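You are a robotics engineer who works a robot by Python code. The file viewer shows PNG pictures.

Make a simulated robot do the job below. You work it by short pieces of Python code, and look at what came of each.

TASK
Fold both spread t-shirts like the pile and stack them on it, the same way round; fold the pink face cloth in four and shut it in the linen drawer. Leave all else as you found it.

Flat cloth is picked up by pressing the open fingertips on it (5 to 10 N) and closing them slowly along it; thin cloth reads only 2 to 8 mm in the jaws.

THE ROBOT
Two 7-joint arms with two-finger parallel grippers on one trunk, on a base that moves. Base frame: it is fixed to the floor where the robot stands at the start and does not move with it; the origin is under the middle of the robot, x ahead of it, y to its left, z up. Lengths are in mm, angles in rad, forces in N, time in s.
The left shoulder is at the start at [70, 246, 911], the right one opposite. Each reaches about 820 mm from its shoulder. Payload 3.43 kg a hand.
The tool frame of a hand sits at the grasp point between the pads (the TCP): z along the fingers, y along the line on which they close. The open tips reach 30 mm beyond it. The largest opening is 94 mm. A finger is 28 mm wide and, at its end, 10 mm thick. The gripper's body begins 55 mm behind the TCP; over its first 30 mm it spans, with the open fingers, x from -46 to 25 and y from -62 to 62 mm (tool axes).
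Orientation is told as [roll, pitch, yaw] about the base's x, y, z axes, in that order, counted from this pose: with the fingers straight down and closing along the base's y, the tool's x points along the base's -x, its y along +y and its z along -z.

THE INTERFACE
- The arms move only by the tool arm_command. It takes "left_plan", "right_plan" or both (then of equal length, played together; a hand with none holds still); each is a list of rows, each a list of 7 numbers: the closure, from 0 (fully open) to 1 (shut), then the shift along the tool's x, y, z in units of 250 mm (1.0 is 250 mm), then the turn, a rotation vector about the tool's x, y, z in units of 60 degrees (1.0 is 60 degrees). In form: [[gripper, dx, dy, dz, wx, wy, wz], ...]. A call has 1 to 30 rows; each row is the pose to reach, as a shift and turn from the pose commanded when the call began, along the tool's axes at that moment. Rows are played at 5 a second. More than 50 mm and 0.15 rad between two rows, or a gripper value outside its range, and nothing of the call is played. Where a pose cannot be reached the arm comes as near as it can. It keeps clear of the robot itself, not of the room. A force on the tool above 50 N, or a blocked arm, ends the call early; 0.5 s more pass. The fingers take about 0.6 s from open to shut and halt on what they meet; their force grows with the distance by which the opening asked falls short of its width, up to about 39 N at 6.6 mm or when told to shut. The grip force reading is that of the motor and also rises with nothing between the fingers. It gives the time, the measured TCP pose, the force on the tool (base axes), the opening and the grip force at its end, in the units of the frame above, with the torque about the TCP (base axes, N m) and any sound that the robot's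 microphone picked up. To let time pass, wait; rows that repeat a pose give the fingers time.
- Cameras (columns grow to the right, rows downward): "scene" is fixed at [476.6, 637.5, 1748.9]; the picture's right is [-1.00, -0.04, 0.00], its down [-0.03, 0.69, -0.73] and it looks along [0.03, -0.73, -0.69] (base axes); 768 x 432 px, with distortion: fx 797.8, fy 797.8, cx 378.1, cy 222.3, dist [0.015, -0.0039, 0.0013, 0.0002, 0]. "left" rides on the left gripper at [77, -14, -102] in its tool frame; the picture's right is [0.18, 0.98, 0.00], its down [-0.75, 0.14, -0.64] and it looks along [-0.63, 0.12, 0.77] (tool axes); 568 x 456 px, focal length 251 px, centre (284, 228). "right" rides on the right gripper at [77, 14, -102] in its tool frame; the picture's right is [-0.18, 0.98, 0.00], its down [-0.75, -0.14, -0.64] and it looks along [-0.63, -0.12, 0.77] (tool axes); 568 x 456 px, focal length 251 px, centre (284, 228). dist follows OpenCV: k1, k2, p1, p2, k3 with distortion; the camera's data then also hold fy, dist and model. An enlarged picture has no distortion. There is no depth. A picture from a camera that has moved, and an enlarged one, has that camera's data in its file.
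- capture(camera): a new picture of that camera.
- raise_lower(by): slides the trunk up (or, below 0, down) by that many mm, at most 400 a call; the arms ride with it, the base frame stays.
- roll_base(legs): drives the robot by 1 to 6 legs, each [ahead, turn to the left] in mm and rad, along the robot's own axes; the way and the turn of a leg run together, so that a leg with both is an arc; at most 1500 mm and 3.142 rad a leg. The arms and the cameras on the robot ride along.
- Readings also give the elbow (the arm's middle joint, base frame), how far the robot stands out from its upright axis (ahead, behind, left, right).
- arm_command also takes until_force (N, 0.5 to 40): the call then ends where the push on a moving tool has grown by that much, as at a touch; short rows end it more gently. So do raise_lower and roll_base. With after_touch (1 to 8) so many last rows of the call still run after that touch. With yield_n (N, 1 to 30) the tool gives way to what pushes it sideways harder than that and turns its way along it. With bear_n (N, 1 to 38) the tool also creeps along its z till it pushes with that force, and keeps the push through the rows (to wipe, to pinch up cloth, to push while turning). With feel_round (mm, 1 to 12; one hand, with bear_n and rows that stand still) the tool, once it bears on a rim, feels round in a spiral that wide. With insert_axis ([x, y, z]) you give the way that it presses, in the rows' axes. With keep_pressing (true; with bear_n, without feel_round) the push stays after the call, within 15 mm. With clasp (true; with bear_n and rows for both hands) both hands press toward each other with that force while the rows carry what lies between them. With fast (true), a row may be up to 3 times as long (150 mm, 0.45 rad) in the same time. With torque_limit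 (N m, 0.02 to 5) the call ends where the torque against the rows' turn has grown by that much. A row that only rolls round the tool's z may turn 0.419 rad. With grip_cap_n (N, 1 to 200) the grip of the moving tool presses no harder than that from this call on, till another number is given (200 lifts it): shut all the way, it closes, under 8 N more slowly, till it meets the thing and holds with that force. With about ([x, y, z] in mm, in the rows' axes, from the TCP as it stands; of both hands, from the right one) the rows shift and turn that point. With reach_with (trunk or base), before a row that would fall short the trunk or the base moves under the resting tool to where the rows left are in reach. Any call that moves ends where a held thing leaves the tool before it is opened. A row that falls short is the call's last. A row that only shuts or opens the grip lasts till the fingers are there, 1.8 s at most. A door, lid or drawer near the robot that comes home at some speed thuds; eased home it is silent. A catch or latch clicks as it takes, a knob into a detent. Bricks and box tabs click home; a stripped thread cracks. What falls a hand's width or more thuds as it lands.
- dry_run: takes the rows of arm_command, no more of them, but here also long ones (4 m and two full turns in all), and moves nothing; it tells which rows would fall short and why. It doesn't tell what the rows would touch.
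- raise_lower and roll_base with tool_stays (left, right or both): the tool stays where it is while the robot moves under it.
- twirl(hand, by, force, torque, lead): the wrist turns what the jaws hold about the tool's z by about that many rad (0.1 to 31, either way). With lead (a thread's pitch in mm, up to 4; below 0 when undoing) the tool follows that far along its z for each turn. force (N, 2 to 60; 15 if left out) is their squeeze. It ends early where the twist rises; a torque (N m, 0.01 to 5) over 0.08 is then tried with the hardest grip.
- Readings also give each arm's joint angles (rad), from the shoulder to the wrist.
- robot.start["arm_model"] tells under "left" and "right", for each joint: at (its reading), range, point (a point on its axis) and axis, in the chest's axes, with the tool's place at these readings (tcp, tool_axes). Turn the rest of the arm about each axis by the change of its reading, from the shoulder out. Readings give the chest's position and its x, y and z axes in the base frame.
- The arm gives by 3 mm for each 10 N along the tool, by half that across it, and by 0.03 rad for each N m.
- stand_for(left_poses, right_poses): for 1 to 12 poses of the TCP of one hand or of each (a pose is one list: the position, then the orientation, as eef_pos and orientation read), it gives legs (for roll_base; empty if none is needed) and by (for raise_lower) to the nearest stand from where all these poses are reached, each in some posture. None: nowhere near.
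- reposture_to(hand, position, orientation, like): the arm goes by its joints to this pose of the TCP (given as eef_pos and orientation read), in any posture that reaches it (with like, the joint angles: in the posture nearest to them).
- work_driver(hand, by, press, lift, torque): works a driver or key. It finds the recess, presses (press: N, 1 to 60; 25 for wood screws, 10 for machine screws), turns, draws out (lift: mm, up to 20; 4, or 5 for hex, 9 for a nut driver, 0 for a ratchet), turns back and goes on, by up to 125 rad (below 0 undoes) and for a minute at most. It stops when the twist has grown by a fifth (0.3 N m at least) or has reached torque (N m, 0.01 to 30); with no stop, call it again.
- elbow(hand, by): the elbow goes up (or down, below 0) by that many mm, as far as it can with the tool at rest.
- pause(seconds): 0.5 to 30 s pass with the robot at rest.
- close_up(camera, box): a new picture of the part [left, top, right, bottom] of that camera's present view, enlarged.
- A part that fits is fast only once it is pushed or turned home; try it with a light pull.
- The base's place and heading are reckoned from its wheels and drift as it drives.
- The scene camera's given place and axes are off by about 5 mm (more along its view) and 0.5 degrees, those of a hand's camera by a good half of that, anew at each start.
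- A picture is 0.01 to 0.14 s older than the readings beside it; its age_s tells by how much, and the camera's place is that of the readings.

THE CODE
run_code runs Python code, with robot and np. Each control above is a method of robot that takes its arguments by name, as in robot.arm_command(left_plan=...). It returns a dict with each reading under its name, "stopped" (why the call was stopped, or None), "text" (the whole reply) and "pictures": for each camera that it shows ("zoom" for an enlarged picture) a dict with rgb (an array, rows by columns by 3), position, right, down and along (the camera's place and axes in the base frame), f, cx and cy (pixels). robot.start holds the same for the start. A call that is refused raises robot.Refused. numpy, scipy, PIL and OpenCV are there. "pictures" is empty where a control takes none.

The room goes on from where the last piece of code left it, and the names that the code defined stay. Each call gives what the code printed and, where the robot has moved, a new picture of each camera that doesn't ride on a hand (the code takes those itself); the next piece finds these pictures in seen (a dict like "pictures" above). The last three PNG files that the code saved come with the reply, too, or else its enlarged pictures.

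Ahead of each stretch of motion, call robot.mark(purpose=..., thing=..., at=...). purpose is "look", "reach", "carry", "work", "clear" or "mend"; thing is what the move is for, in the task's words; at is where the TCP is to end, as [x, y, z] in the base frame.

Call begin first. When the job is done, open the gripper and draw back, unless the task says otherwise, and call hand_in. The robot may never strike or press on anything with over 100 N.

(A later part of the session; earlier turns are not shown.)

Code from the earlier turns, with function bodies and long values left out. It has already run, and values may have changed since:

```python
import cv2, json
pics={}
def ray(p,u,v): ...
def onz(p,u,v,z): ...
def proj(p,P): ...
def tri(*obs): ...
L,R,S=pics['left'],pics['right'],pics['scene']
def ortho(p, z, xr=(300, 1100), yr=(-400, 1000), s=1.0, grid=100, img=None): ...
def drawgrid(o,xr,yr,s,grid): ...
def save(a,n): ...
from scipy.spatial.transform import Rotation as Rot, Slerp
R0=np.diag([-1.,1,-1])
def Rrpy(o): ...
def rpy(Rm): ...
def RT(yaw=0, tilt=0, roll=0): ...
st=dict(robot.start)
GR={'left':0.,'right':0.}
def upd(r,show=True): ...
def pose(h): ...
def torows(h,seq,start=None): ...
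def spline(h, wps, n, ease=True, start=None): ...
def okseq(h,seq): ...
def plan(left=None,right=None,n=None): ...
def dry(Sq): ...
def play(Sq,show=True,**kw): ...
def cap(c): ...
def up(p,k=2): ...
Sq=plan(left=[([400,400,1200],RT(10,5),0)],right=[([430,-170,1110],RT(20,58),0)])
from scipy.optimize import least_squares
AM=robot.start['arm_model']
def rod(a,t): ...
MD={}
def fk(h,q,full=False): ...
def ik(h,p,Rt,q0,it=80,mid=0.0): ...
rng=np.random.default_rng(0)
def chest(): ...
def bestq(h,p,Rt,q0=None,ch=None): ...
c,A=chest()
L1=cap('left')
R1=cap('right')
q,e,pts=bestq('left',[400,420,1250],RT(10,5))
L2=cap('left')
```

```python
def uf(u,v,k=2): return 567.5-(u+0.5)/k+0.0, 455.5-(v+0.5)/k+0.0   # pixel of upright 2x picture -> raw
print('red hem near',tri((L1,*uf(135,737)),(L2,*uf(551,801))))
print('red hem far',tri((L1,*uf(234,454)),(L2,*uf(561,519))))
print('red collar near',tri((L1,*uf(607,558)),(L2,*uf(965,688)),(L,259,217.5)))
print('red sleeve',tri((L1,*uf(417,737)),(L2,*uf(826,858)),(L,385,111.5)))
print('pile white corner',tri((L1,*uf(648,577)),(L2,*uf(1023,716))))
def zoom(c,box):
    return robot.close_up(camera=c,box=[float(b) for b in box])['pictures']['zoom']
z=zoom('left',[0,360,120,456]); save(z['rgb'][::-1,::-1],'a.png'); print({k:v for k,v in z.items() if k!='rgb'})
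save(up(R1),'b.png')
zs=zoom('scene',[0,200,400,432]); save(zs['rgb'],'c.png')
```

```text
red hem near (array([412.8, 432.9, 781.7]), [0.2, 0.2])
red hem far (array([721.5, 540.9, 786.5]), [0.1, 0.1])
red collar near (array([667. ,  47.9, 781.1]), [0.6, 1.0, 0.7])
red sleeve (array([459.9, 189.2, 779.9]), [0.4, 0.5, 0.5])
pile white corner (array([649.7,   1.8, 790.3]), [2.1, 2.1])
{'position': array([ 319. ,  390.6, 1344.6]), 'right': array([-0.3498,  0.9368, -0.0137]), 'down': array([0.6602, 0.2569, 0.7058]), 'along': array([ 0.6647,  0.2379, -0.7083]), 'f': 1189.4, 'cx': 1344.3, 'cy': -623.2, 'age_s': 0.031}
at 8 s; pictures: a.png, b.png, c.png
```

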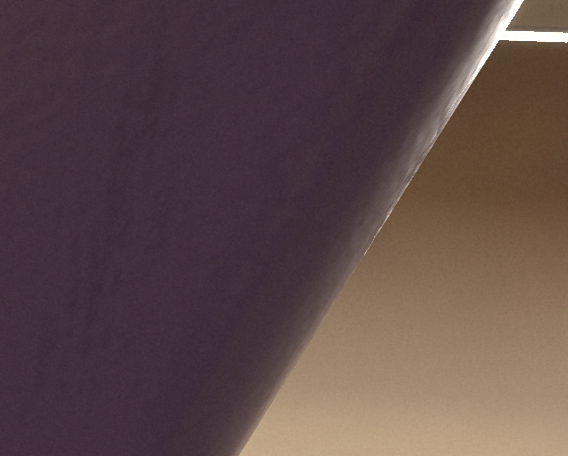

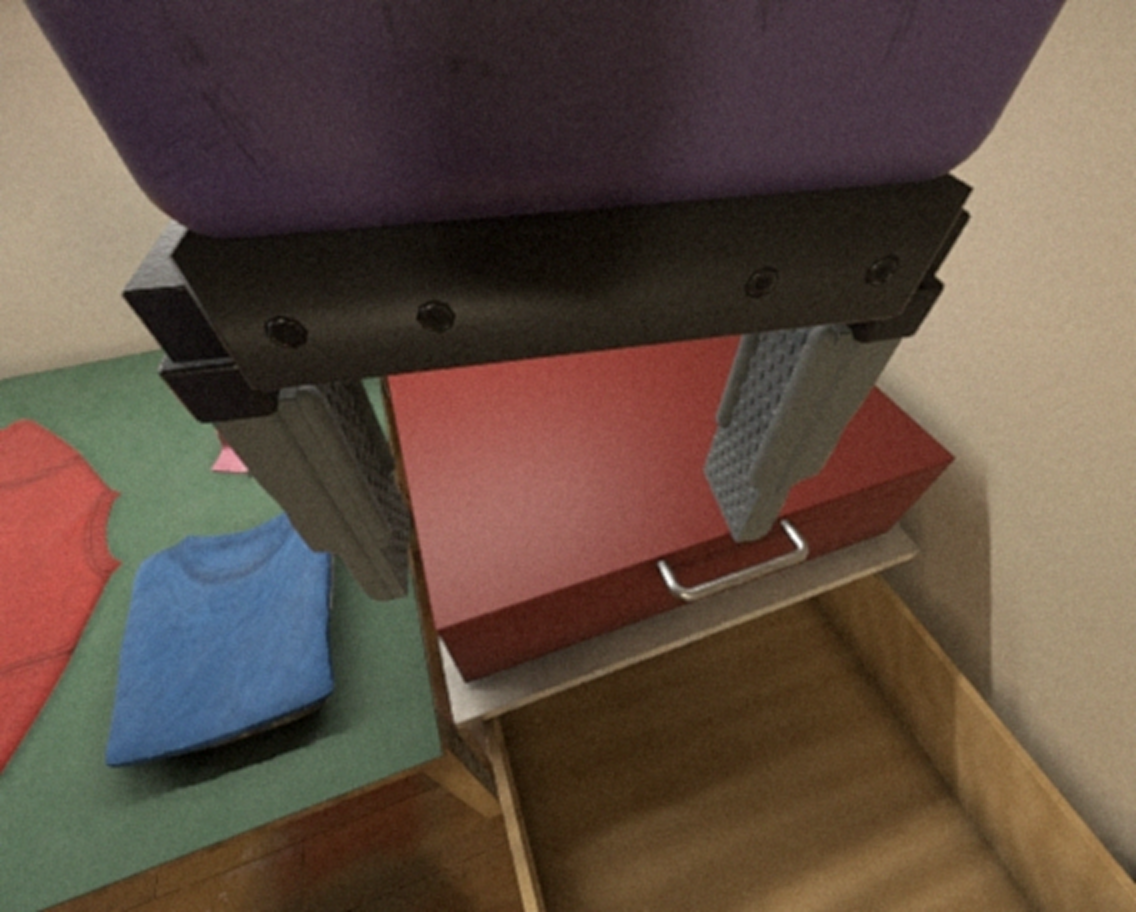

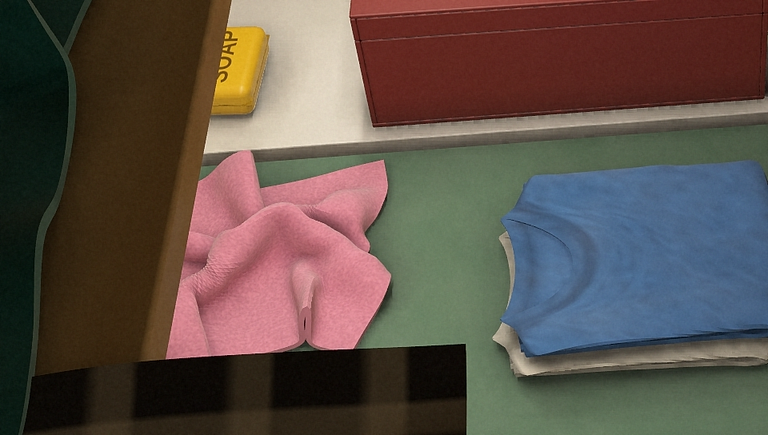

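```python
ZT=780.
TH=np.radians(9.0); eu=np.array([np.cos(TH),np.sin(TH),0]); ev=np.array([-np.sin(TH),np.cos(TH),0]); ez=np.array([0,0,1.])
def T2B(u,v,z=0): return u*eu+v*ev+z*ez
def B2T(p): p=np.array(p,float); return np.array([p@eu,p@ev,p[2]])
def orthoT(p,z=None,ur=(340,1080),vr=(-380,960),s=1.0,grid=100):
    z=ZT+1 if z is None else z
    us=np.arange(ur[1],ur[0],-1/s); vs=np.arange(vr[1],vr[0],-1/s)
    U,V=np.meshgrid(us,vs,indexing='ij')
    uv=proj(p,U[...,None]*eu+V[...,None]*ev+z*ez).astype(np.float32)
    o=cv2.remap(p['rgb'],uv[...,0]-0.5,uv[...,1]-0.5,cv2.INTER_CUBIC)
    return drawgrid(o,ur,vr,s,grid) if grid else o
S1=cap('scene')
S1s=dict(S1); S1s['position']=np.array(S1['position'])-[0,0,149.4]
print('chest top corner',tri((S,661,237),(S1s,689,151)))
print('plate corner',tri((S,660,292),(S1s,693,208)))
# pile corners
print('pile near right',tri((S1,402,287),(L1,*uf(901,810)),(R1,*uf(331,688))))
print('pile near left',tri((S1,414,376),(L1,*uf(678,796)),(R1,*uf(108,763))))
print('pile far left',tri((S1,277,389),(L1,*uf(657,572)),(R1,*uf(143,565))))
print('pile far right',tri((S1,278,294),(L1,*uf(830,579))))
print('collar left',tri((S1,264,371),(L1,*uf(687,558)),(R1,*uf(188,536))))
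print('collar right',tri((S1,263,317),(R1,*uf(283,516))))
save(orthoT(L1),'a.png'); save(orthoT(L2),'b.png'); save(orthoT(S1,z=806,ur=(340,1080),vr=(-400,0),s=2,grid=50),'c.png')
```

```text
chest top corner (array([ 123.4, -161.8,  979.9]), [0.8, 0.8])
plate corner (array([138.6, -71.4, 966.6]), [1.2, 1.2])
pile near right (array([ 480.9, -204.8,  813.5]), [5.5, 3.3, 8.6])
pile near left (array([458.5, -36.4, 813. ]), [3.6, 3.6, 7.1])
pile far left (array([645.8,  -5.6, 813.3]), [0.1, 2.9, 2.9])
pile far right (array([ 666.7, -176.5,  816.6]), [1.1, 1.1])
collar left (array([671.5, -37.7, 809.9]), [2.3, 5.0, 7.0])
collar right (array([ 685. , -134.8,  812. ]), [0.1, 0.1])
at 8 s; pictures: a.png, b.png, c.png
```

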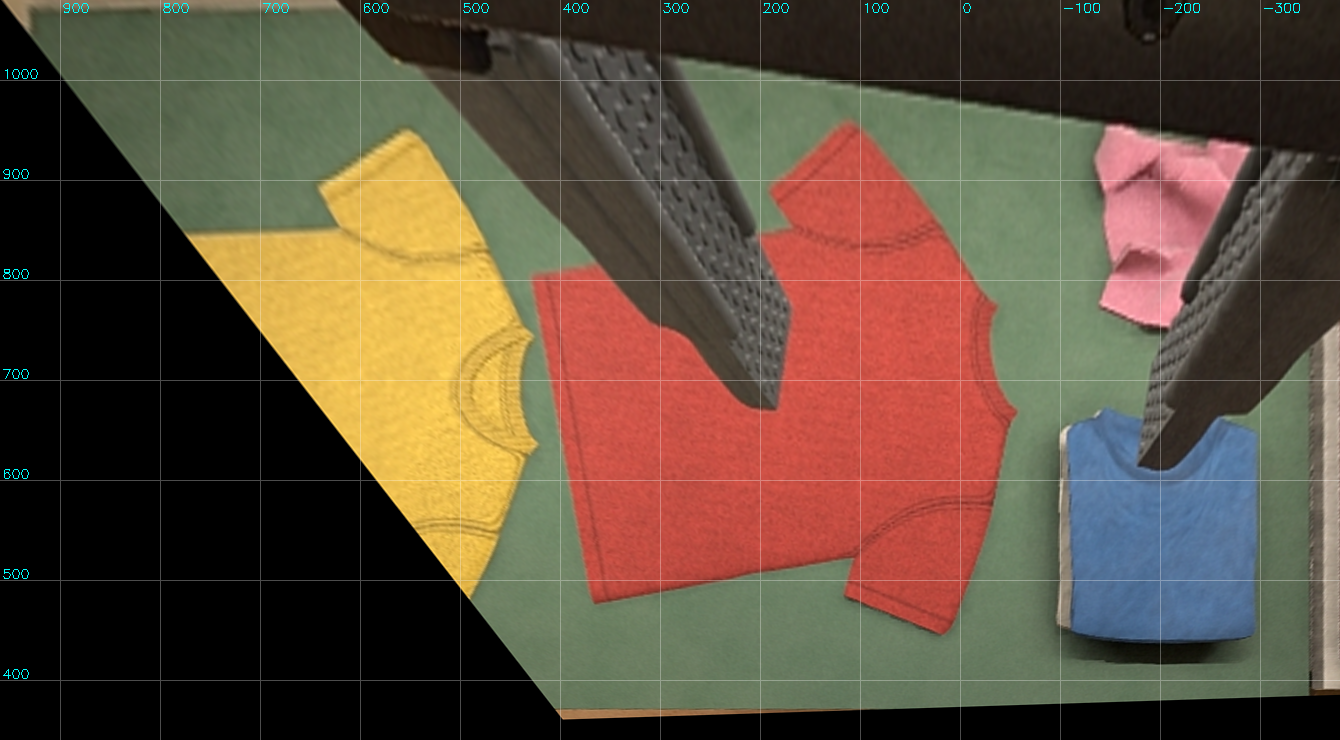

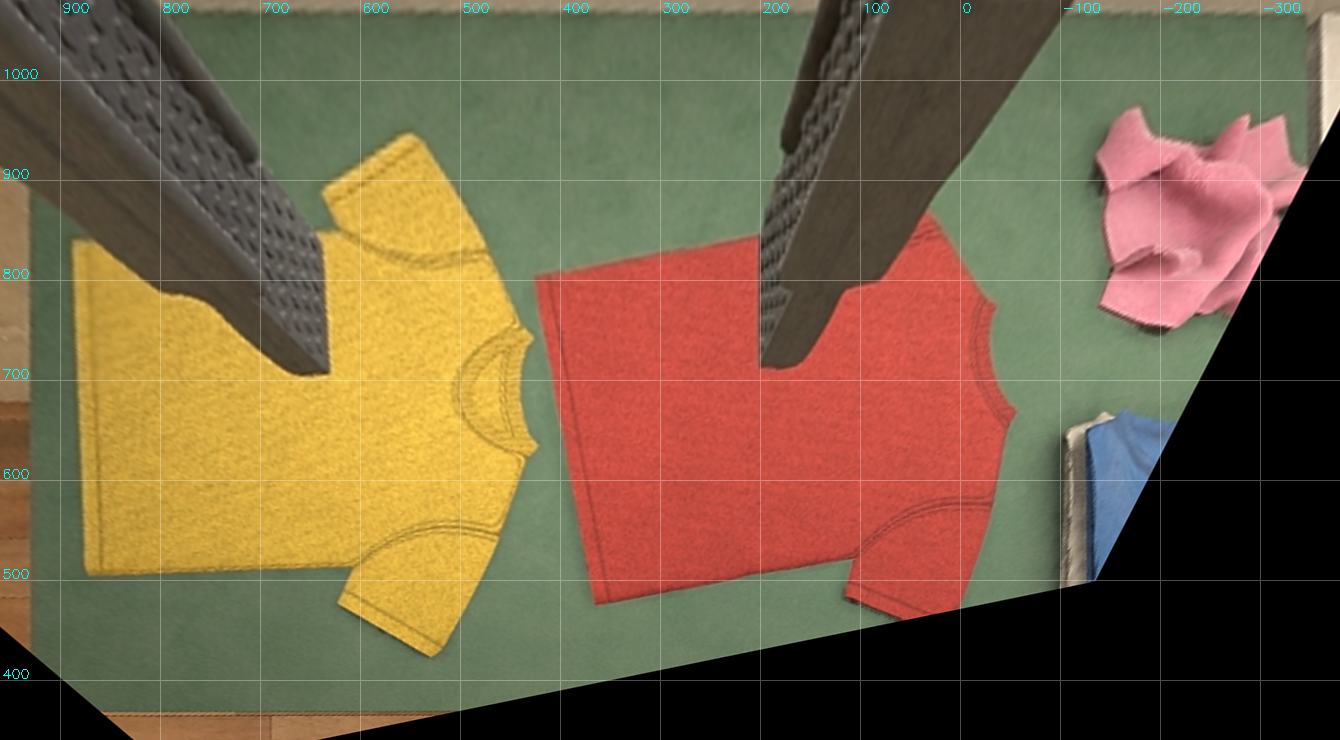

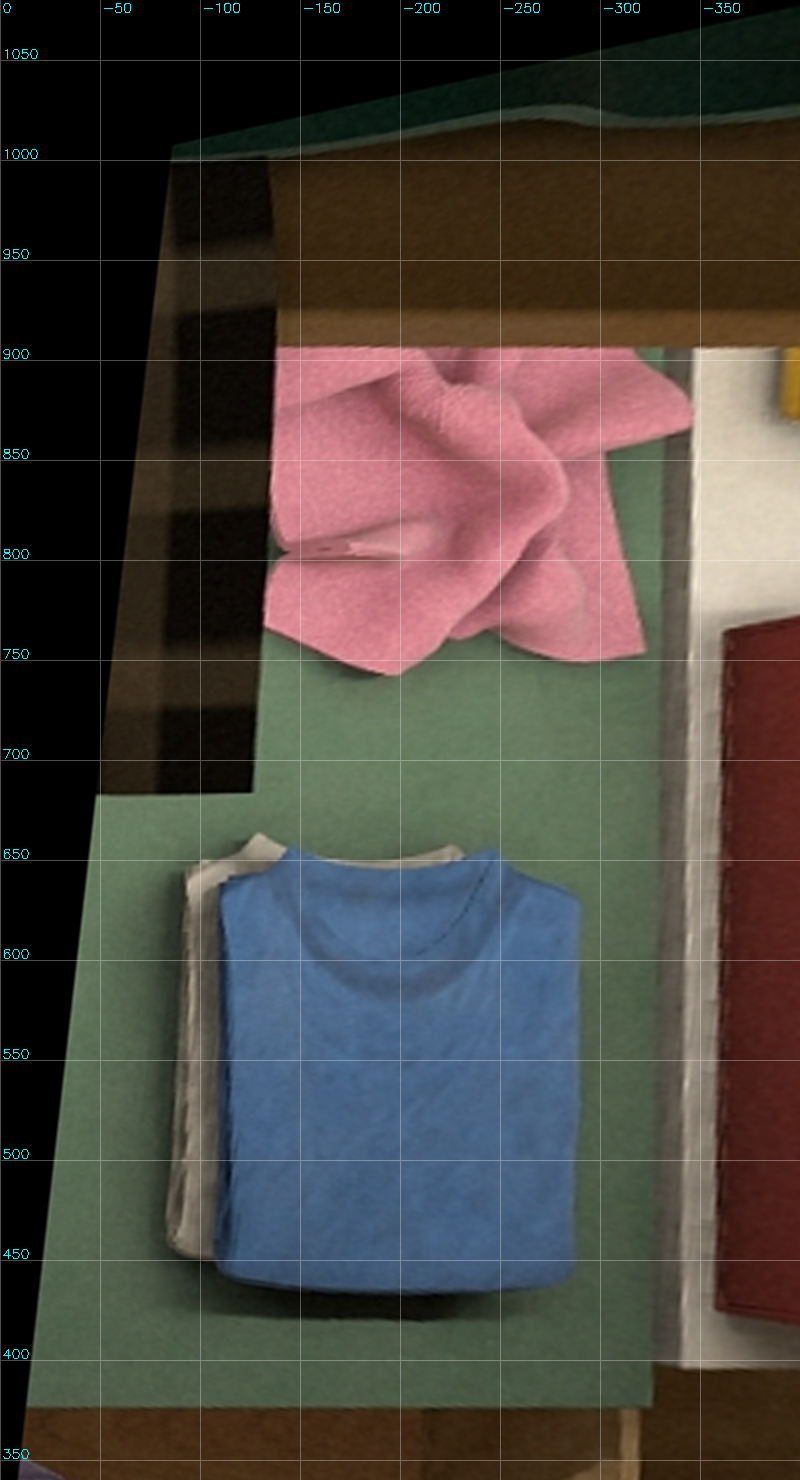

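```python
for h,p,Rt in(('left',[300,270,1050],RT(-70,0)),('right',[400,-180,1130],RT(55,63))):
    q,e,pts=bestq(h,p,Rt); print(h,q.round(2),round(e,1),pts[3].round(),pts[5].round())
Sq=plan(left=[([300,270,1050],RT(-70,0),0.5)]); dry(Sq)
Sq=plan(right=[([400,-180,1130],RT(55,63),0.5)]); dry(Sq)
Sq=plan(left=[([300,270,1050],RT(-70,0),0.5)],right=[([400,-180,1130],RT(55,63),0.5)]); dry(Sq)
```

```text
left [ 2.36  1.41  1.44  2.37 -0.04 -2.47  0.8 ] 0.0 [ 126.  527. 1112.] [ 300.  270. 1240.]
right [ 2.17  1.59  1.56  2.38 -0.77 -1.02  0.18] 0.0 [  90. -536. 1075.] [ 303. -319. 1216.]
dry 11 : left hand would fall short: row 2, 3, 4, 5, 6, 7, 8, 9, 10, 11 (row 2: the arm would meet the robot's body; short by 6.0 mm and 0.035 rad; another posture of the arm reaches the last pose; with reach_with the robot looks for a place from which the rows are in reach)
dry 11 : right hand would fall short: row 2, 3, 4, 5, 6, 7, 8, 9, 10, 11 (row 2: the arm would meet the robot's body; short by 21.0 mm and 0.14 rad; another posture of the arm reaches the last pose; with reach_with the robot looks for a place from which the rows are in reach)
dry 11 : left hand would fall short: row 2, 3, 4, 5, 6, 7, 8, 9, 10, 11 (row 2: the arm would meet the robot's body; short by 6.0 mm and 0.035 rad; another posture of the arm reaches the last pose; with reach_with the robot looks for a place from which the rows are in reach)
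right hand would fall short: row 2, 3, 4, 5, 6, 7, 8, 9, 10, 11 (row 2: the arm would meet the robot's body; short by 21.0 mm and 0.14 rad; another posture of the arm reaches the last pose; with reach_with the robot looks for a place from which the rows are in reach)
at 8 s; pictures: scene
```

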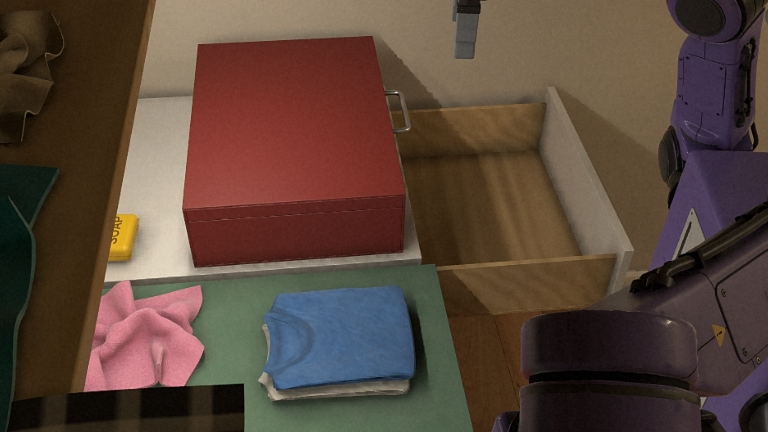

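```python
def repo(h,p,Rt,q0=None):
    q,e,pts=bestq(h,p,Rt,q0); assert e<2,(q,e)
    r=upd(robot.reposture_to(hand=h,position=[float(x) for x in p],orientation=[float(x) for x in rpy(Rt)],like=[float(x) for x in q]))
    print(h,st[h+'_joint angles']); return r
robot.mark(purpose='look',thing='room under the table',at=[310,280,1030])
repo('left',[310,280,1030],RT(-70,0))
robot.mark(purpose='look',thing='shelf over the table',at=[410,-170,1130])
repo('right',[410,-170,1130],RT(52,63))
L3=cap('left'); R3=cap('right')
save(up(L3),'a.png'); save(up(R3),'b.png')
print(st['stands out'],st['chest position'])
```

```text
t 11.5 stopped: None
  left [309.8, 280.4, 1029.8] [ -0.2  -0.1 -69.9] F [-0.2, -0.4, 0.0] w 94.0 gf 0.1 el [120.0, 530.0, 1101.0]
  right [403.4, -399.3, 1175.3] [ 0.2 -0.3 -0.3] F [-0.2, 0.1, 0.1] w 94.0 gf 0.1 el [143.0, -189.0, 1337.0]
left [2.328, 1.452, 1.393, 2.381, -0.147, -2.424, 0.71]
Traceback (most recent call last):
  File "code10", line 9, in <module>
    repo('right',[410,-170,1130],RT(52,63))
    ~~~~^^^^^^^^^^^^^^^^^^^^^^^^^^^^^^^^^^^
  File "code10", line 4, in repo
    r=upd(robot.reposture_to(hand=h,position=[float(x) for x in p],orientation=[float(x) for x in rpy(Rt)],like=[float(x) for x in q]))
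          ~~~~~~~~~~~~~~~~~~^^^^^^^^^^^^^^^^^^^^^^^^^^^^^^^^^^^^^^^^^^^^^^^^^^^^^^^^^^^^^^^^^^^^^^^^^^^^^^^^^^^^^^^^^^^^^^^^^^^^^^^^^^
Refused: it found no way there; nothing moved
at 12 s; pictures: scene
```

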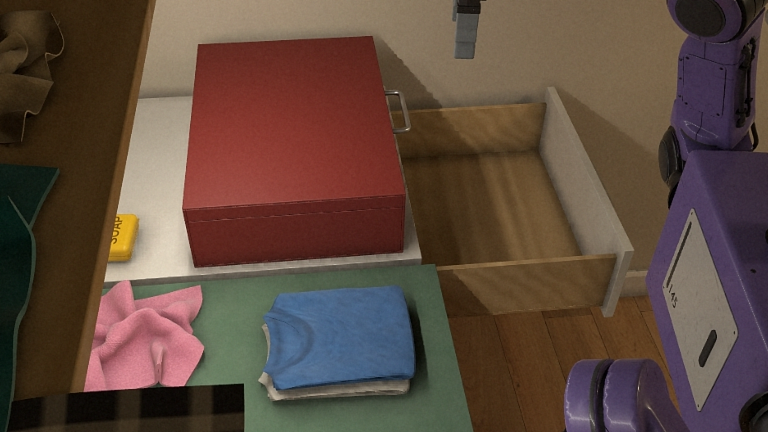

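```python
L3=cap('left'); save(up(L3),'a.png')
def pathdev(h,q1):
    q0=np.array(st[h+'_joint angles']); P=np.array([fk(h,q0+(q1-q0)*t)[0] for t in np.linspace(0,1,21)])
    a,b=P[0],P[-1]; t=np.clip((P-a)@(b-a)/((b-a)@(b-a)),0,1)
    return round(np.linalg.norm(P-a-t[:,None]*(b-a),axis=1).max()),round(min(a[2],b[2])-P[:,2].min())
for p,y,t in(([410,-170,1130],52,63),([450,-250,1130],45,60),([480,-250,1130],40,60),([480,-280,1100],40,60),([500,-250,1200],40,60),([480,-300,1160],45,60)):
  for q0 in (None,[2.6,0.5,0.4,2,-0.4,-1.2,0.5]):
    c,A=chest()
    q,e,pts=ik('right',A.T@(np.array(p)-c),A.T@RT(y,t),q0 or [2.1,0.85,1.06,1.89,-0.77,-1.65,1.42],mid=0.02)
    print(p,y,t,q.round(2),round(e,1),(pts[3]+c).round(),pathdev('right',q))
```

```text
[410, -170, 1130] 52 63 [ 2.24  1.54  1.48  2.39 -0.88 -0.98  0.29] 0.0 [ 102. -535. 1083.] (219, 211)
[410, -170, 1130] 52 63 [ 2.63  1.53  1.09  2.39 -0.87 -0.97  0.28] 0.0 [ 100. -534. 1086.] (201, 188)
[450, -250, 1130] 45 60 [ 2.27  1.6   1.43  2.22 -0.83 -1.14  0.22] 0.0 [  88. -536. 1071.] (205, 197)
[450, -250, 1130] 45 60 [ 2.97 -0.4  -0.66  2.23  2.05 -1.75 -1.4 ] 72.9 [ 140. -150. 1326.] (8, 0)
[480, -250, 1130] 40 60 [ 2.24  1.52  1.42  2.17 -0.96 -1.09  0.31] 0.0 [ 106. -534. 1084.] (216, 204)
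[480, -250, 1130] 40 60 [ 2.97 -0.4  -0.6   2.18  2.03 -1.58 -1.41] 59.1 [ 141. -148. 1326.] (9, 0)
[480, -280, 1100] 40 60 [ 2.22  1.62  1.37  2.18 -0.94 -1.06  0.17] 0.0 [  84. -537. 1064.] (202, 184)
[480, -280, 1100] 40 60 [ 2.97 -0.35 -0.64  2.18  2.01 -1.56 -1.54] 1.3 [ 142. -165. 1331.] (10, 0)
[500, -250, 1200] 40 60 [ 2.29  1.35  1.5   1.96 -0.83 -1.22  0.35] 0.0 [ 140. -522. 1120.] (241, 212)
[500, -250, 1200] 40 60 [ 2.67  1.33  1.09  1.96 -0.77 -1.13  0.28] 0.0 [ 126. -521. 1140.] (196, 179)
[480, -300, 1160] 45 60 [ 2.28  1.54  1.44  1.99 -0.68 -1.26  0.09] 0.0 [ 101. -535. 1083.] (218, 202)
[480, -300, 1160] 45 60 [ 2.97 -0.3  -0.74  1.99  1.96 -1.76 -1.34] 0.4 [ 140. -179. 1335.] (21, 13)
at 12 s; pictures: a.png
```

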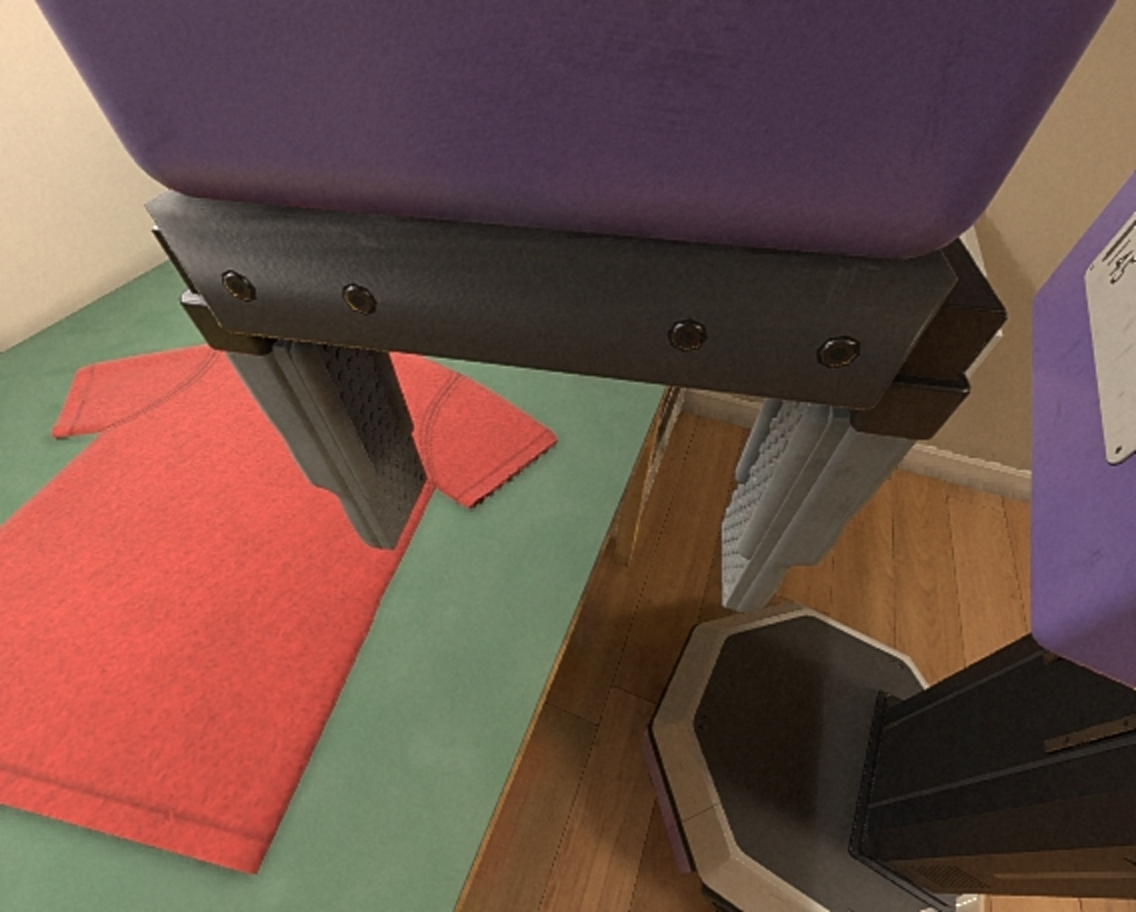

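```python
for nm,uv,z in(('base front',(650,730),200),('base front2',(695,870),200),('column front',(850,850),250),('column front2',(880,695),250)):
    print(nm,[onz(L3,*uf(*uv),zz).round() for zz in (150,220,300)])
print('chest bottom front',[onz(L3,*uf(1032,632),zz).round() for zz in (800,850,900,930)])
def swivels(h,p,Rt,ch=None,n=25):
    c,A=chest() if ch is None else ch; out=[]
    for k in range(n):
        q0=rng.uniform(*MD[h]['rg'].T); q0[0]=rng.uniform(1,2.9); q0[1]=rng.uniform(0,1.8); q0[2]=rng.uniform(-.5,2); q0[5]=-abs(q0[5]); q0[4]=rng.uniform(-1,1);q0[6]=rng.uniform(-1,1)
        q,e,pts=ik(h,A.T@(np.array(p)-c),A.T@Rt,q0,it=40)
        if e<0.5 and q[5]<0: out.append((q,A@pts[3]+c))
    return out
for p,y,t in(([480,-280,1130],45,60),([420,-250,1030],50,62),([450,-200,1020],50,62),([400,-300,1050],55,62)):
    o=sorted(swivels('right',p,RT(y,t)),key=lambda a:a[0][1])
    for q,el in o[::2]: print(p,y,t,q.round(2),el.round(),pathdev('right',q))
```

```text
base front [array([243., 106., 150.]), array([245., 123., 220.]), array([247., 143., 300.])]
base front2 [array([106., 244., 150.]), array([118., 251., 220.]), array([131., 260., 300.])]
column front [array([-90., 100., 150.]), array([-64., 118., 220.]), array([-35., 138., 300.])]
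column front2 [array([ -93., -160.,  150.]), array([ -67., -123.,  220.]), array([-38., -82., 300.])]
chest bottom front [array([ 67.,  84., 800.]), array([ 98., 124., 850.]), array([128., 164., 900.]), array([147., 188., 930.])]
[480, -280, 1130] 45 60 [ 2.97  1.56  0.68  2.08 -0.77 -1.15  0.08] [  96. -535. 1077.] (155, 140)
[480, -280, 1130] 45 60 [ 2.97  1.56  0.68  2.08 -0.77 -1.15  0.08] [  96. -535. 1077.] (155, 140)
[480, -280, 1130] 45 60 [ 2.73  1.57  0.92  2.08 -0.77 -1.15  0.08] [  96. -535. 1077.] (166, 157)
[480, -280, 1130] 45 60 [ 1.58  1.57  2.07  2.08 -0.77 -1.15  0.09] [  97. -535. 1076.] (281, 232)
[480, -280, 1130] 45 60 [ 2.43  1.57  1.22  2.08 -0.77 -1.15  0.08] [  97. -535. 1077.] (188, 179)
[480, -280, 1130] 45 60 [ 2.03  1.57  1.63  2.08 -0.77 -1.15  0.09] [  97. -535. 1076.] (231, 207)
[420, -250, 1030] 50 62 [ 1.95  1.84  1.44  2.41 -0.86 -0.9  -0.17] [  25. -533. 1039.] (176, 153)
[420, -250, 1030] 50 62 [ 1.42  1.86  1.91  2.41 -0.74 -0.77 -0.31] [  16. -532. 1079.] (219, 171)
[420, -250, 1030] 50 62 [ 2.23  1.86  1.19  2.41 -0.9  -0.98 -0.11] [  31. -531. 1017.] (155, 142)
[420, -250, 1030] 50 62 [ 1.3   1.88  2.03  2.41 -0.7  -0.74 -0.36] [  14. -530. 1091.] (228, 175)
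[420, -250, 1030] 50 62 [ 2.33  1.88  1.1   2.41 -0.92 -1.01 -0.08] [  34. -530. 1008.] (148, 137)
[420, -250, 1030] 50 62 [ 2.55  1.92  0.91  2.41 -0.96 -1.09 -0.02] [  41. -526.  986.] (140, 128)
[420, -250, 1030] 50 62 [ 2.97  2.12  0.59  2.41 -1.03 -1.38  0.14] [  70. -501.  922.] (152, 112)
[450, -200, 1020] 50 62 [ 1.74  1.63  1.57  2.38 -1.1  -0.72  0.  ] [  83. -537. 1063.] (199, 175)
[450, -200, 1020] 50 62 [ 2.14  1.63  1.18  2.38 -1.11 -0.75  0.02] [  84. -537. 1057.] (178, 159)
[450, -200, 1020] 50 62 [ 2.27  1.64  1.05  2.38 -1.12 -0.76  0.03] [  84. -537. 1054.] (176, 152)
[450, -200, 1020] 50 62 [ 2.41  1.64  0.92  2.38 -1.12 -0.77  0.03] [  85. -537. 1051.] (178, 146)
[450, -200, 1020] 50 62 [ 2.97  1.73  0.39  2.39 -1.17 -0.88  0.09] [  91. -534. 1023.] (190, 122)
[400, -300, 1050] 55 62 [ 2.94 -0.17 -0.77  2.3   1.88 -1.82 -1.8 ] [ 148. -218. 1340.] (7, 0)
[400, -300, 1050] 55 62 [ 1.74  1.94  1.7   2.3  -0.47 -1.1  -0.44] [  -8. -526. 1052.] (202, 152)
[400, -300, 1050] 55 62 [ 2.32  1.97  1.22  2.3  -0.61 -1.27 -0.23] [  13. -524.  995.] (145, 124)
[400, -300, 1050] 55 62 [ 2.52  2.01  1.07  2.3  -0.65 -1.36 -0.16] [  24. -520.  973.] (126, 113)
[400, -300, 1050] 55 62 [ 1.21  2.02  2.12  2.3  -0.26 -0.95 -0.69] [ -21. -518. 1112.] (244, 171)
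[400, -300, 1050] 55 62 [ 1.19  2.03  2.13  2.3  -0.25 -0.95 -0.7 ] [ -22. -517. 1115.] (245, 172)
[400, -300, 1050] 55 62 [ 2.73  2.07  0.91  2.3  -0.69 -1.47 -0.06] [  40. -511.  945.] (109, 102)
[400, -300, 1050] 55 62 [ 2.97  2.18  0.76  2.3  -0.73 -1.65  0.07] [  65. -495.  910.] (98, 90)
[400, -300, 1050] 55 62 [ 2.97  2.18  0.76  2.3  -0.73 -1.65  0.07] [  65. -495.  910.] (98, 90)
at 12 s; pictures: none, as the robot has not moved
```

```python
def ikfix(h,p,Rt,j,val,q0,ch=None):
    c,A=chest() if ch is None else ch
    p=A.T@(np.array(p,float)-c); Rt=A.T@Rt; lo,hi=MD[h]['rg'].T
    def f(q):
        pp,Rr=fk(h,q); return np.r_[(p-pp)/300,Rot.from_matrix(Rt@Rr.T).as_rotvec(),0.3*(q[j]-val)]
    s=least_squares(f,np.clip(q0,lo+1e-3,hi-1e-3),bounds=(lo,hi))
    return s.x,np.linalg.norm(s.fun[:6])*300,A@fk(h,s.x,True)[2][3]+c
for p,y,t in(([480,-200,1060],45,58),([500,-150,1040],45,58),([520,-170,1080],40,58),([450,-200,1010],45,50),([400,-200,1000],60,0)):
    for v in (0.2,0.5,0.9):
        q,e,el=ikfix('right',p,RT(y,t),2,v,[2.7,0.8,v,2.1,-0.5,-1,0.0])
        print(p,y,t,q.round(2),round(e,1),el.round(),pathdev('right',q))
```

```text
[480, -200, 1060] 45 58 [ 2.97  1.32  0.42  2.26 -1.02 -0.67  0.12] 7.8 [ 111. -524. 1138.] (174, 115)
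[480, -200, 1060] 45 58 [ 2.92  1.38  0.5   2.27 -1.05 -0.75  0.19] 0.0 [ 110. -528. 1122.] (177, 123)
[480, -200, 1060] 45 58 [ 2.55  1.45  0.9   2.27 -1.1  -0.84  0.25] 0.0 [ 117. -531. 1098.] (185, 151)
[500, -150, 1040] 45 58 [ 2.97  0.78  0.26  2.24 -0.29 -0.17 -0.58] 3.0 [ 135. -445. 1263.] (135, 68)
[500, -150, 1040] 45 58 [ 2.8   1.06  0.5   2.24 -1.15 -0.41  0.26] 0.0 [ 146. -491. 1198.] (183, 113)
[500, -150, 1040] 45 58 [ 2.45  1.23  0.9   2.24 -1.31 -0.63  0.41] 0.0 [ 159. -512. 1140.] (203, 152)
[520, -170, 1080] 40 58 [ 2.97  0.86  0.35  2.14 -0.73 -0.33 -0.03] 6.5 [ 131. -459. 1250.] (151, 94)
[520, -170, 1080] 40 58 [ 2.88  1.02  0.5   2.16 -1.03 -0.48  0.27] 0.0 [ 138. -485. 1213.] (171, 118)
[520, -170, 1080] 40 58 [ 2.54  1.2   0.9   2.16 -1.22 -0.72  0.46] 0.0 [ 157. -507. 1155.] (197, 160)
[450, -200, 1010] 45 50 [ 2.97  1.42  0.37  2.36 -1.16 -0.85  0.3 ] 6.3 [ 106. -531. 1109.] (175, 95)
[450, -200, 1010] 45 50 [ 2.87  1.48  0.5   2.37 -1.16 -0.93  0.33] 0.0 [ 106. -533. 1094.] (173, 104)
[450, -200, 1010] 45 50 [ 2.48  1.51  0.9   2.37 -1.18 -0.97  0.35] 0.0 [ 109. -534. 1081.] (169, 125)
[400, -200, 1000] 60 0 [ 2.97  0.44  0.36  2.1  -0.17 -1.29 -0.1 ] 7.7 [ 143. -360. 1319.] (62, 4)
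[400, -200, 1000] 60 0 [ 2.9   0.63  0.5   2.13 -0.32 -1.42  0.12] 0.0 [ 154. -405. 1290.] (74, 15)
[400, -200, 1000] 60 0 [ 2.56  0.92  0.9   2.13 -0.47 -1.75  0.47] 0.0 [ 192. -462. 1213.] (88, 43)
at 12 s; pictures: none, as the robot has not moved
```

```python
def rob():
    x,y,hd=st['robot x, y, heading']; return np.array([x,y,0.]),hd
def R2B(x,y,z):
    o,hd=rob(); return o+np.array([x*np.cos(hd)-y*np.sin(hd),x*np.sin(hd)+y*np.cos(hd),z])
def chest_at(u,v,hdeg,z=None):
    a=np.radians(hdeg)+TH; A=Rot.from_euler('z',a).as_matrix()
    return T2B(u,v,st['chest position'][2] if z is None else z),A
def legs_to(u,v,hdeg,back=False):
    o,hd=rob(); d=T2B(u,v)-o; D=np.hypot(d[0],d[1]); b=np.arctan2(d[1],d[0])
    if back: b+=np.pi; D=-D
    w=lambda a:(a+np.pi)%(2*np.pi)-np.pi
    return [[0.,float(w(b-hd))],[float(D),0.],[0.,float(w(np.radians(hdeg)+TH-b))]]
p=[380,-220,1000]; Rt=RT(-20,0)
for v in (0.5,0.7,0.9):
    q,e,el=ikfix('right',p,Rt,2,v,[2.7,0.8,v,2.1,-0.5,-1.4,1.5]); print(q.round(2),round(e,1),el.round(),pathdev('right',q))
q,e,el=ikfix('right',p,Rt,2,0.75,[2.7,0.8,0.75,2.1,-0.5,-1.4,1.5])
robot.mark(purpose='reach',thing='red t-shirt',at=p)
upd(robot.reposture_to(hand='right',position=p,orientation=[float(x) for x in rpy(Rt)],like=[float(x) for x in q]))
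print(st['right_joint angles'],st['stands out'])
print(legs_to(130,190,10.4))
Sq=plan(left=[([400,130,980],RT(0,5),0.55)]); dry(Sq)
```

```text
[ 2.94  0.78  0.5   2.2  -0.38 -1.52  1.6 ] 0.0 [ 139. -441. 1266.] (75, 18)
[ 2.77  0.94  0.7   2.2  -0.45 -1.7   1.78] 0.0 [ 158. -470. 1225.] (80, 31)
[ 2.59  1.04  0.9   2.2  -0.47 -1.84  1.91] 0.0 [ 173. -484. 1193.] (81, 42)
t 14.3 stopped: None
  left [310.3, 280.2, 1029.8] [ -0.2   0.  -69.9] F [0.3, -0.3, -0.6] w 94.0 gf 0.0 el [120.0, 530.0, 1101.0]
  right [380.2, -219.8, 1000.2] [ -0.1   0.  -19.9] F [0.1, 0.4, -0.1] w 94.0 gf 0.0 el [160.0, -471.0, 1224.0]
[2.758, 0.951, 0.714, 2.206, -0.45, -1.707, 1.791] [440.0, 270.0, 600.0, 550.0]
[[0.0, 1.1086493581941461], [229.81033470208462, 0.0], [0.0, -0.7680554833072457]]
dry 10 : every row is in reach
at 14 s; pictures: scene
```

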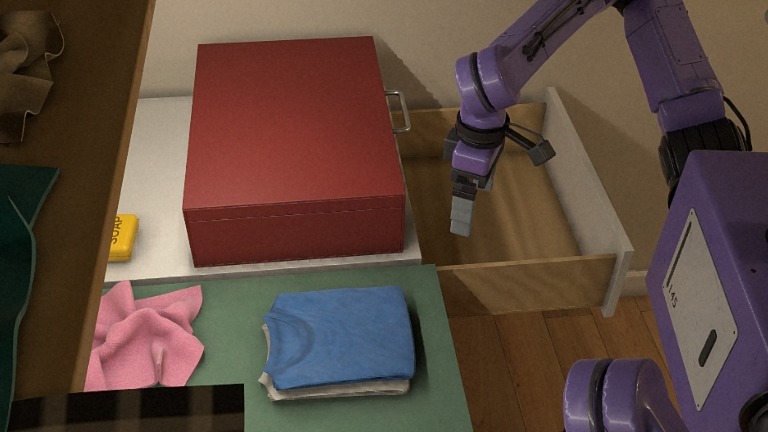

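```python
robot.mark(purpose='reach',thing='red t-shirt',at=[530,130,1000])
upd(robot.roll_base(legs=legs_to(130,190,10.4)))
print(st['robot x, y, heading'],B2T(rob()[0]),np.degrees(rob()[1]-TH))
L4=cap('left'); R4=cap('right')
save(orthoT(L4,ur=(300,1080),vr=(-380,700)),'a.png'); save(orthoT(R4,ur=(300,1080),vr=(-380,700)),'b.png')
```

```text
t 20.9 stopped: None
  left [283.3, 582.6, 1030.0] [ -0.2   0.  -48.2] F [0.1, -0.1, -0.7] w 94.0 gf 0.1 el [14.0, 744.0, 1102.0]
  right [532.7, 143.9, 1000.0] [-0.1  0.1  1.9] F [-0.6, 0.2, 0.4] w 94.0 gf 0.0 el [420.0, -171.0, 1224.0]
[96.5, 210.0, 0.369] [128.16316253 192.31862565   0.        ] 12.142142640327377
at 21 s; pictures: scene, a.png, b.png
```

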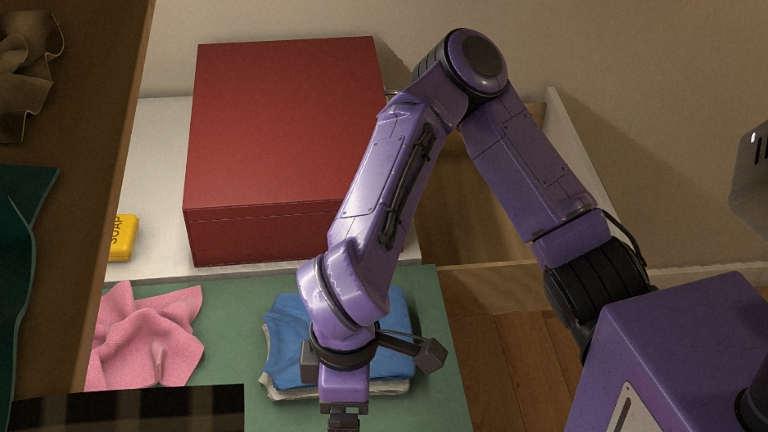

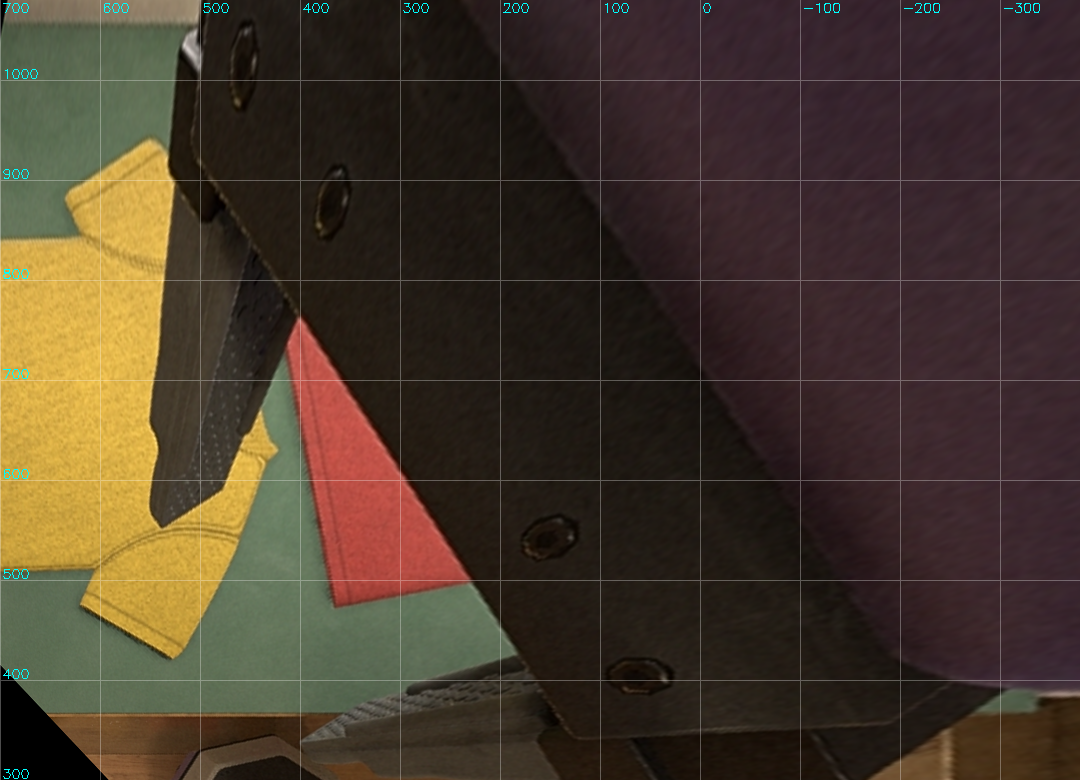

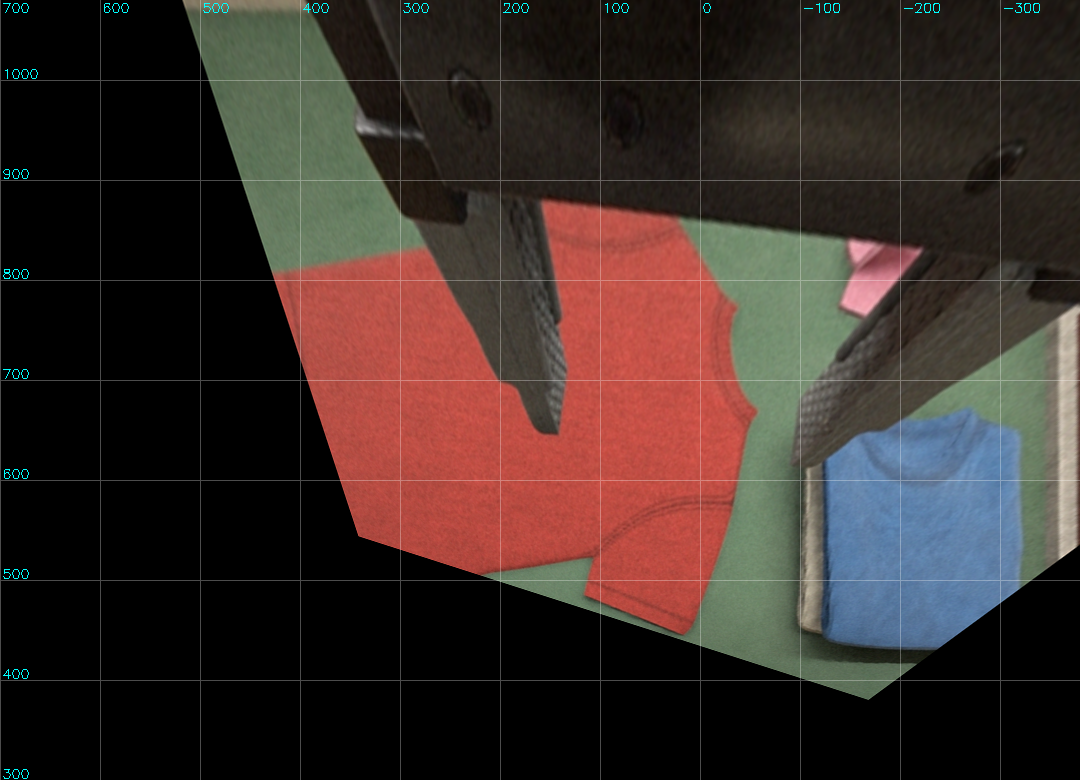

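```python
def tp(u,v,h,yaw=0,tilt=0,w=44,roll=0):
    # pose from the fingertips' middle (table frame), h = height of the lowest fingertip corner over the table
    Rt=RT(yaw+9,tilt,roll); low=14*abs(Rt[2,0])+(w/2+10)*abs(Rt[2,1])
    return (T2B(u,v,ZT+h+low)-30*Rt[:,2],Rt,1-w/94)
def tipT(h):
    p,Rm=pose(h); t=B2T(p+30*Rm[:,2]); t[2]-=ZT; return t.round(1)
def mark(purpose,thing,w): robot.mark(purpose=purpose,thing=thing,at=[float(x) for x in (w[0] if isinstance(w,tuple) else w)])
Aa=np.array([-0.180,0.9836]); Bb=np.array([0.9836,0.180])
pl=np.array([474,366])-31*Aa+10*Bb
pr=np.array([445,17])+35*np.array([0.378,0.926])+10*np.array([0.926,-0.378])
print(pl,pr)
wl=[tp(*(pl+[-10,10]),90,5),tp(*pl,14,10.4)]; wr=[tp(*(pr+[15,0]),80,-20),tp(*pr,14,-22)]
Sq=plan(left=wl,right=wr); r=dry(Sq)
if 'every row' in r['text']:
    mark('reach','red t-shirt',wl[-1]); play(Sq)
    print(tipT('left'),tipT('right'))
    save(np.hstack([up(cap('left')),up(cap('right'))]),'a.png')
```

```text
[489.416  337.3084] [467.49  45.63]
dry 11 : right hand would fall short: row 7, 8, 9, 10, 11 (row 7: joint 4 at its end (1 is at the shoulder); short by 16.0 mm and 0.035 rad; the last pose is in reach with the trunk moved by 100.0 mm; with reach_with the robot looks for a place from which the rows are in reach)
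at 21 s; pictures: scene
```

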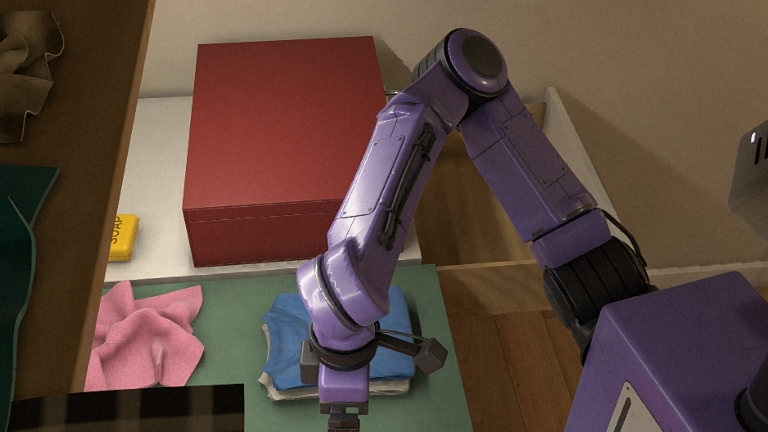

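```python
mark('reach','red t-shirt',wl[-1])
upd(robot.raise_lower(by=90),False)
Sq=plan(left=wl,right=wr); r=dry(Sq)
if 'every row' in r['text']:
    play(Sq)
    print(tipT('left'),tipT('right'),st['chest position'])
    save(np.hstack([up(cap('left')),up(cap('right'))]),'a.png')
```

```text
dry 11 : every row is in reach
t 25.4 stopped: None
  left [430.8, 409.7, 824.3] [ 0.1 -0.1 19.3] F [0.6, 0.1, 0.3] w 44.0 gf 0.0 el [278.0, 667.0, 1167.0]
  right [454.9, 118.0, 824.3] [ -0.2   0.  -12.6] F [-0.4, 0.2, 0.2] w 44.0 gf 0.1 el [495.0, -146.0, 1217.0]
  > left joints allow a turn about the tool's z of: [4.887, -1.222]
  > right joints allow a turn about the tool's z of: [0.524, -5.236]
[489.6 337.3  14.3] [467.7  45.3  14.3] [98.2, 207.4, 1152.2]
at 25 s; pictures: scene
```

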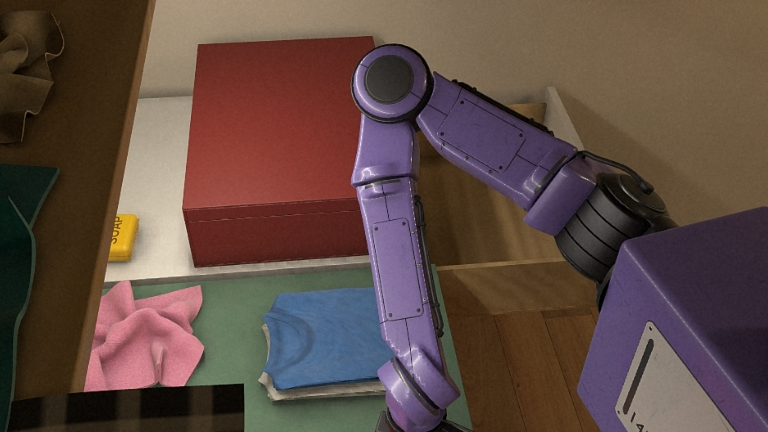

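```python
def hv(c,box=(120,20,450,285)):
    z=zoom(c,box); return z
def both(n='a.png'):
    a=hv('left'); b=hv('right'); save(np.hstack([a['rgb'][::-1,::-1],b['rgb'][::-1,::-1]]),n); return a,b
both('h1.png')
save(np.hstack([orthoT(cap('left'),ur=(420,620),vr=(240,440),s=3,grid=50),orthoT(cap('right'),ur=(400,600),vr=(-50,150),s=3,grid=50)]),'h2.png')
```

```text
at 25 s; pictures: h1.png, h2.png
```

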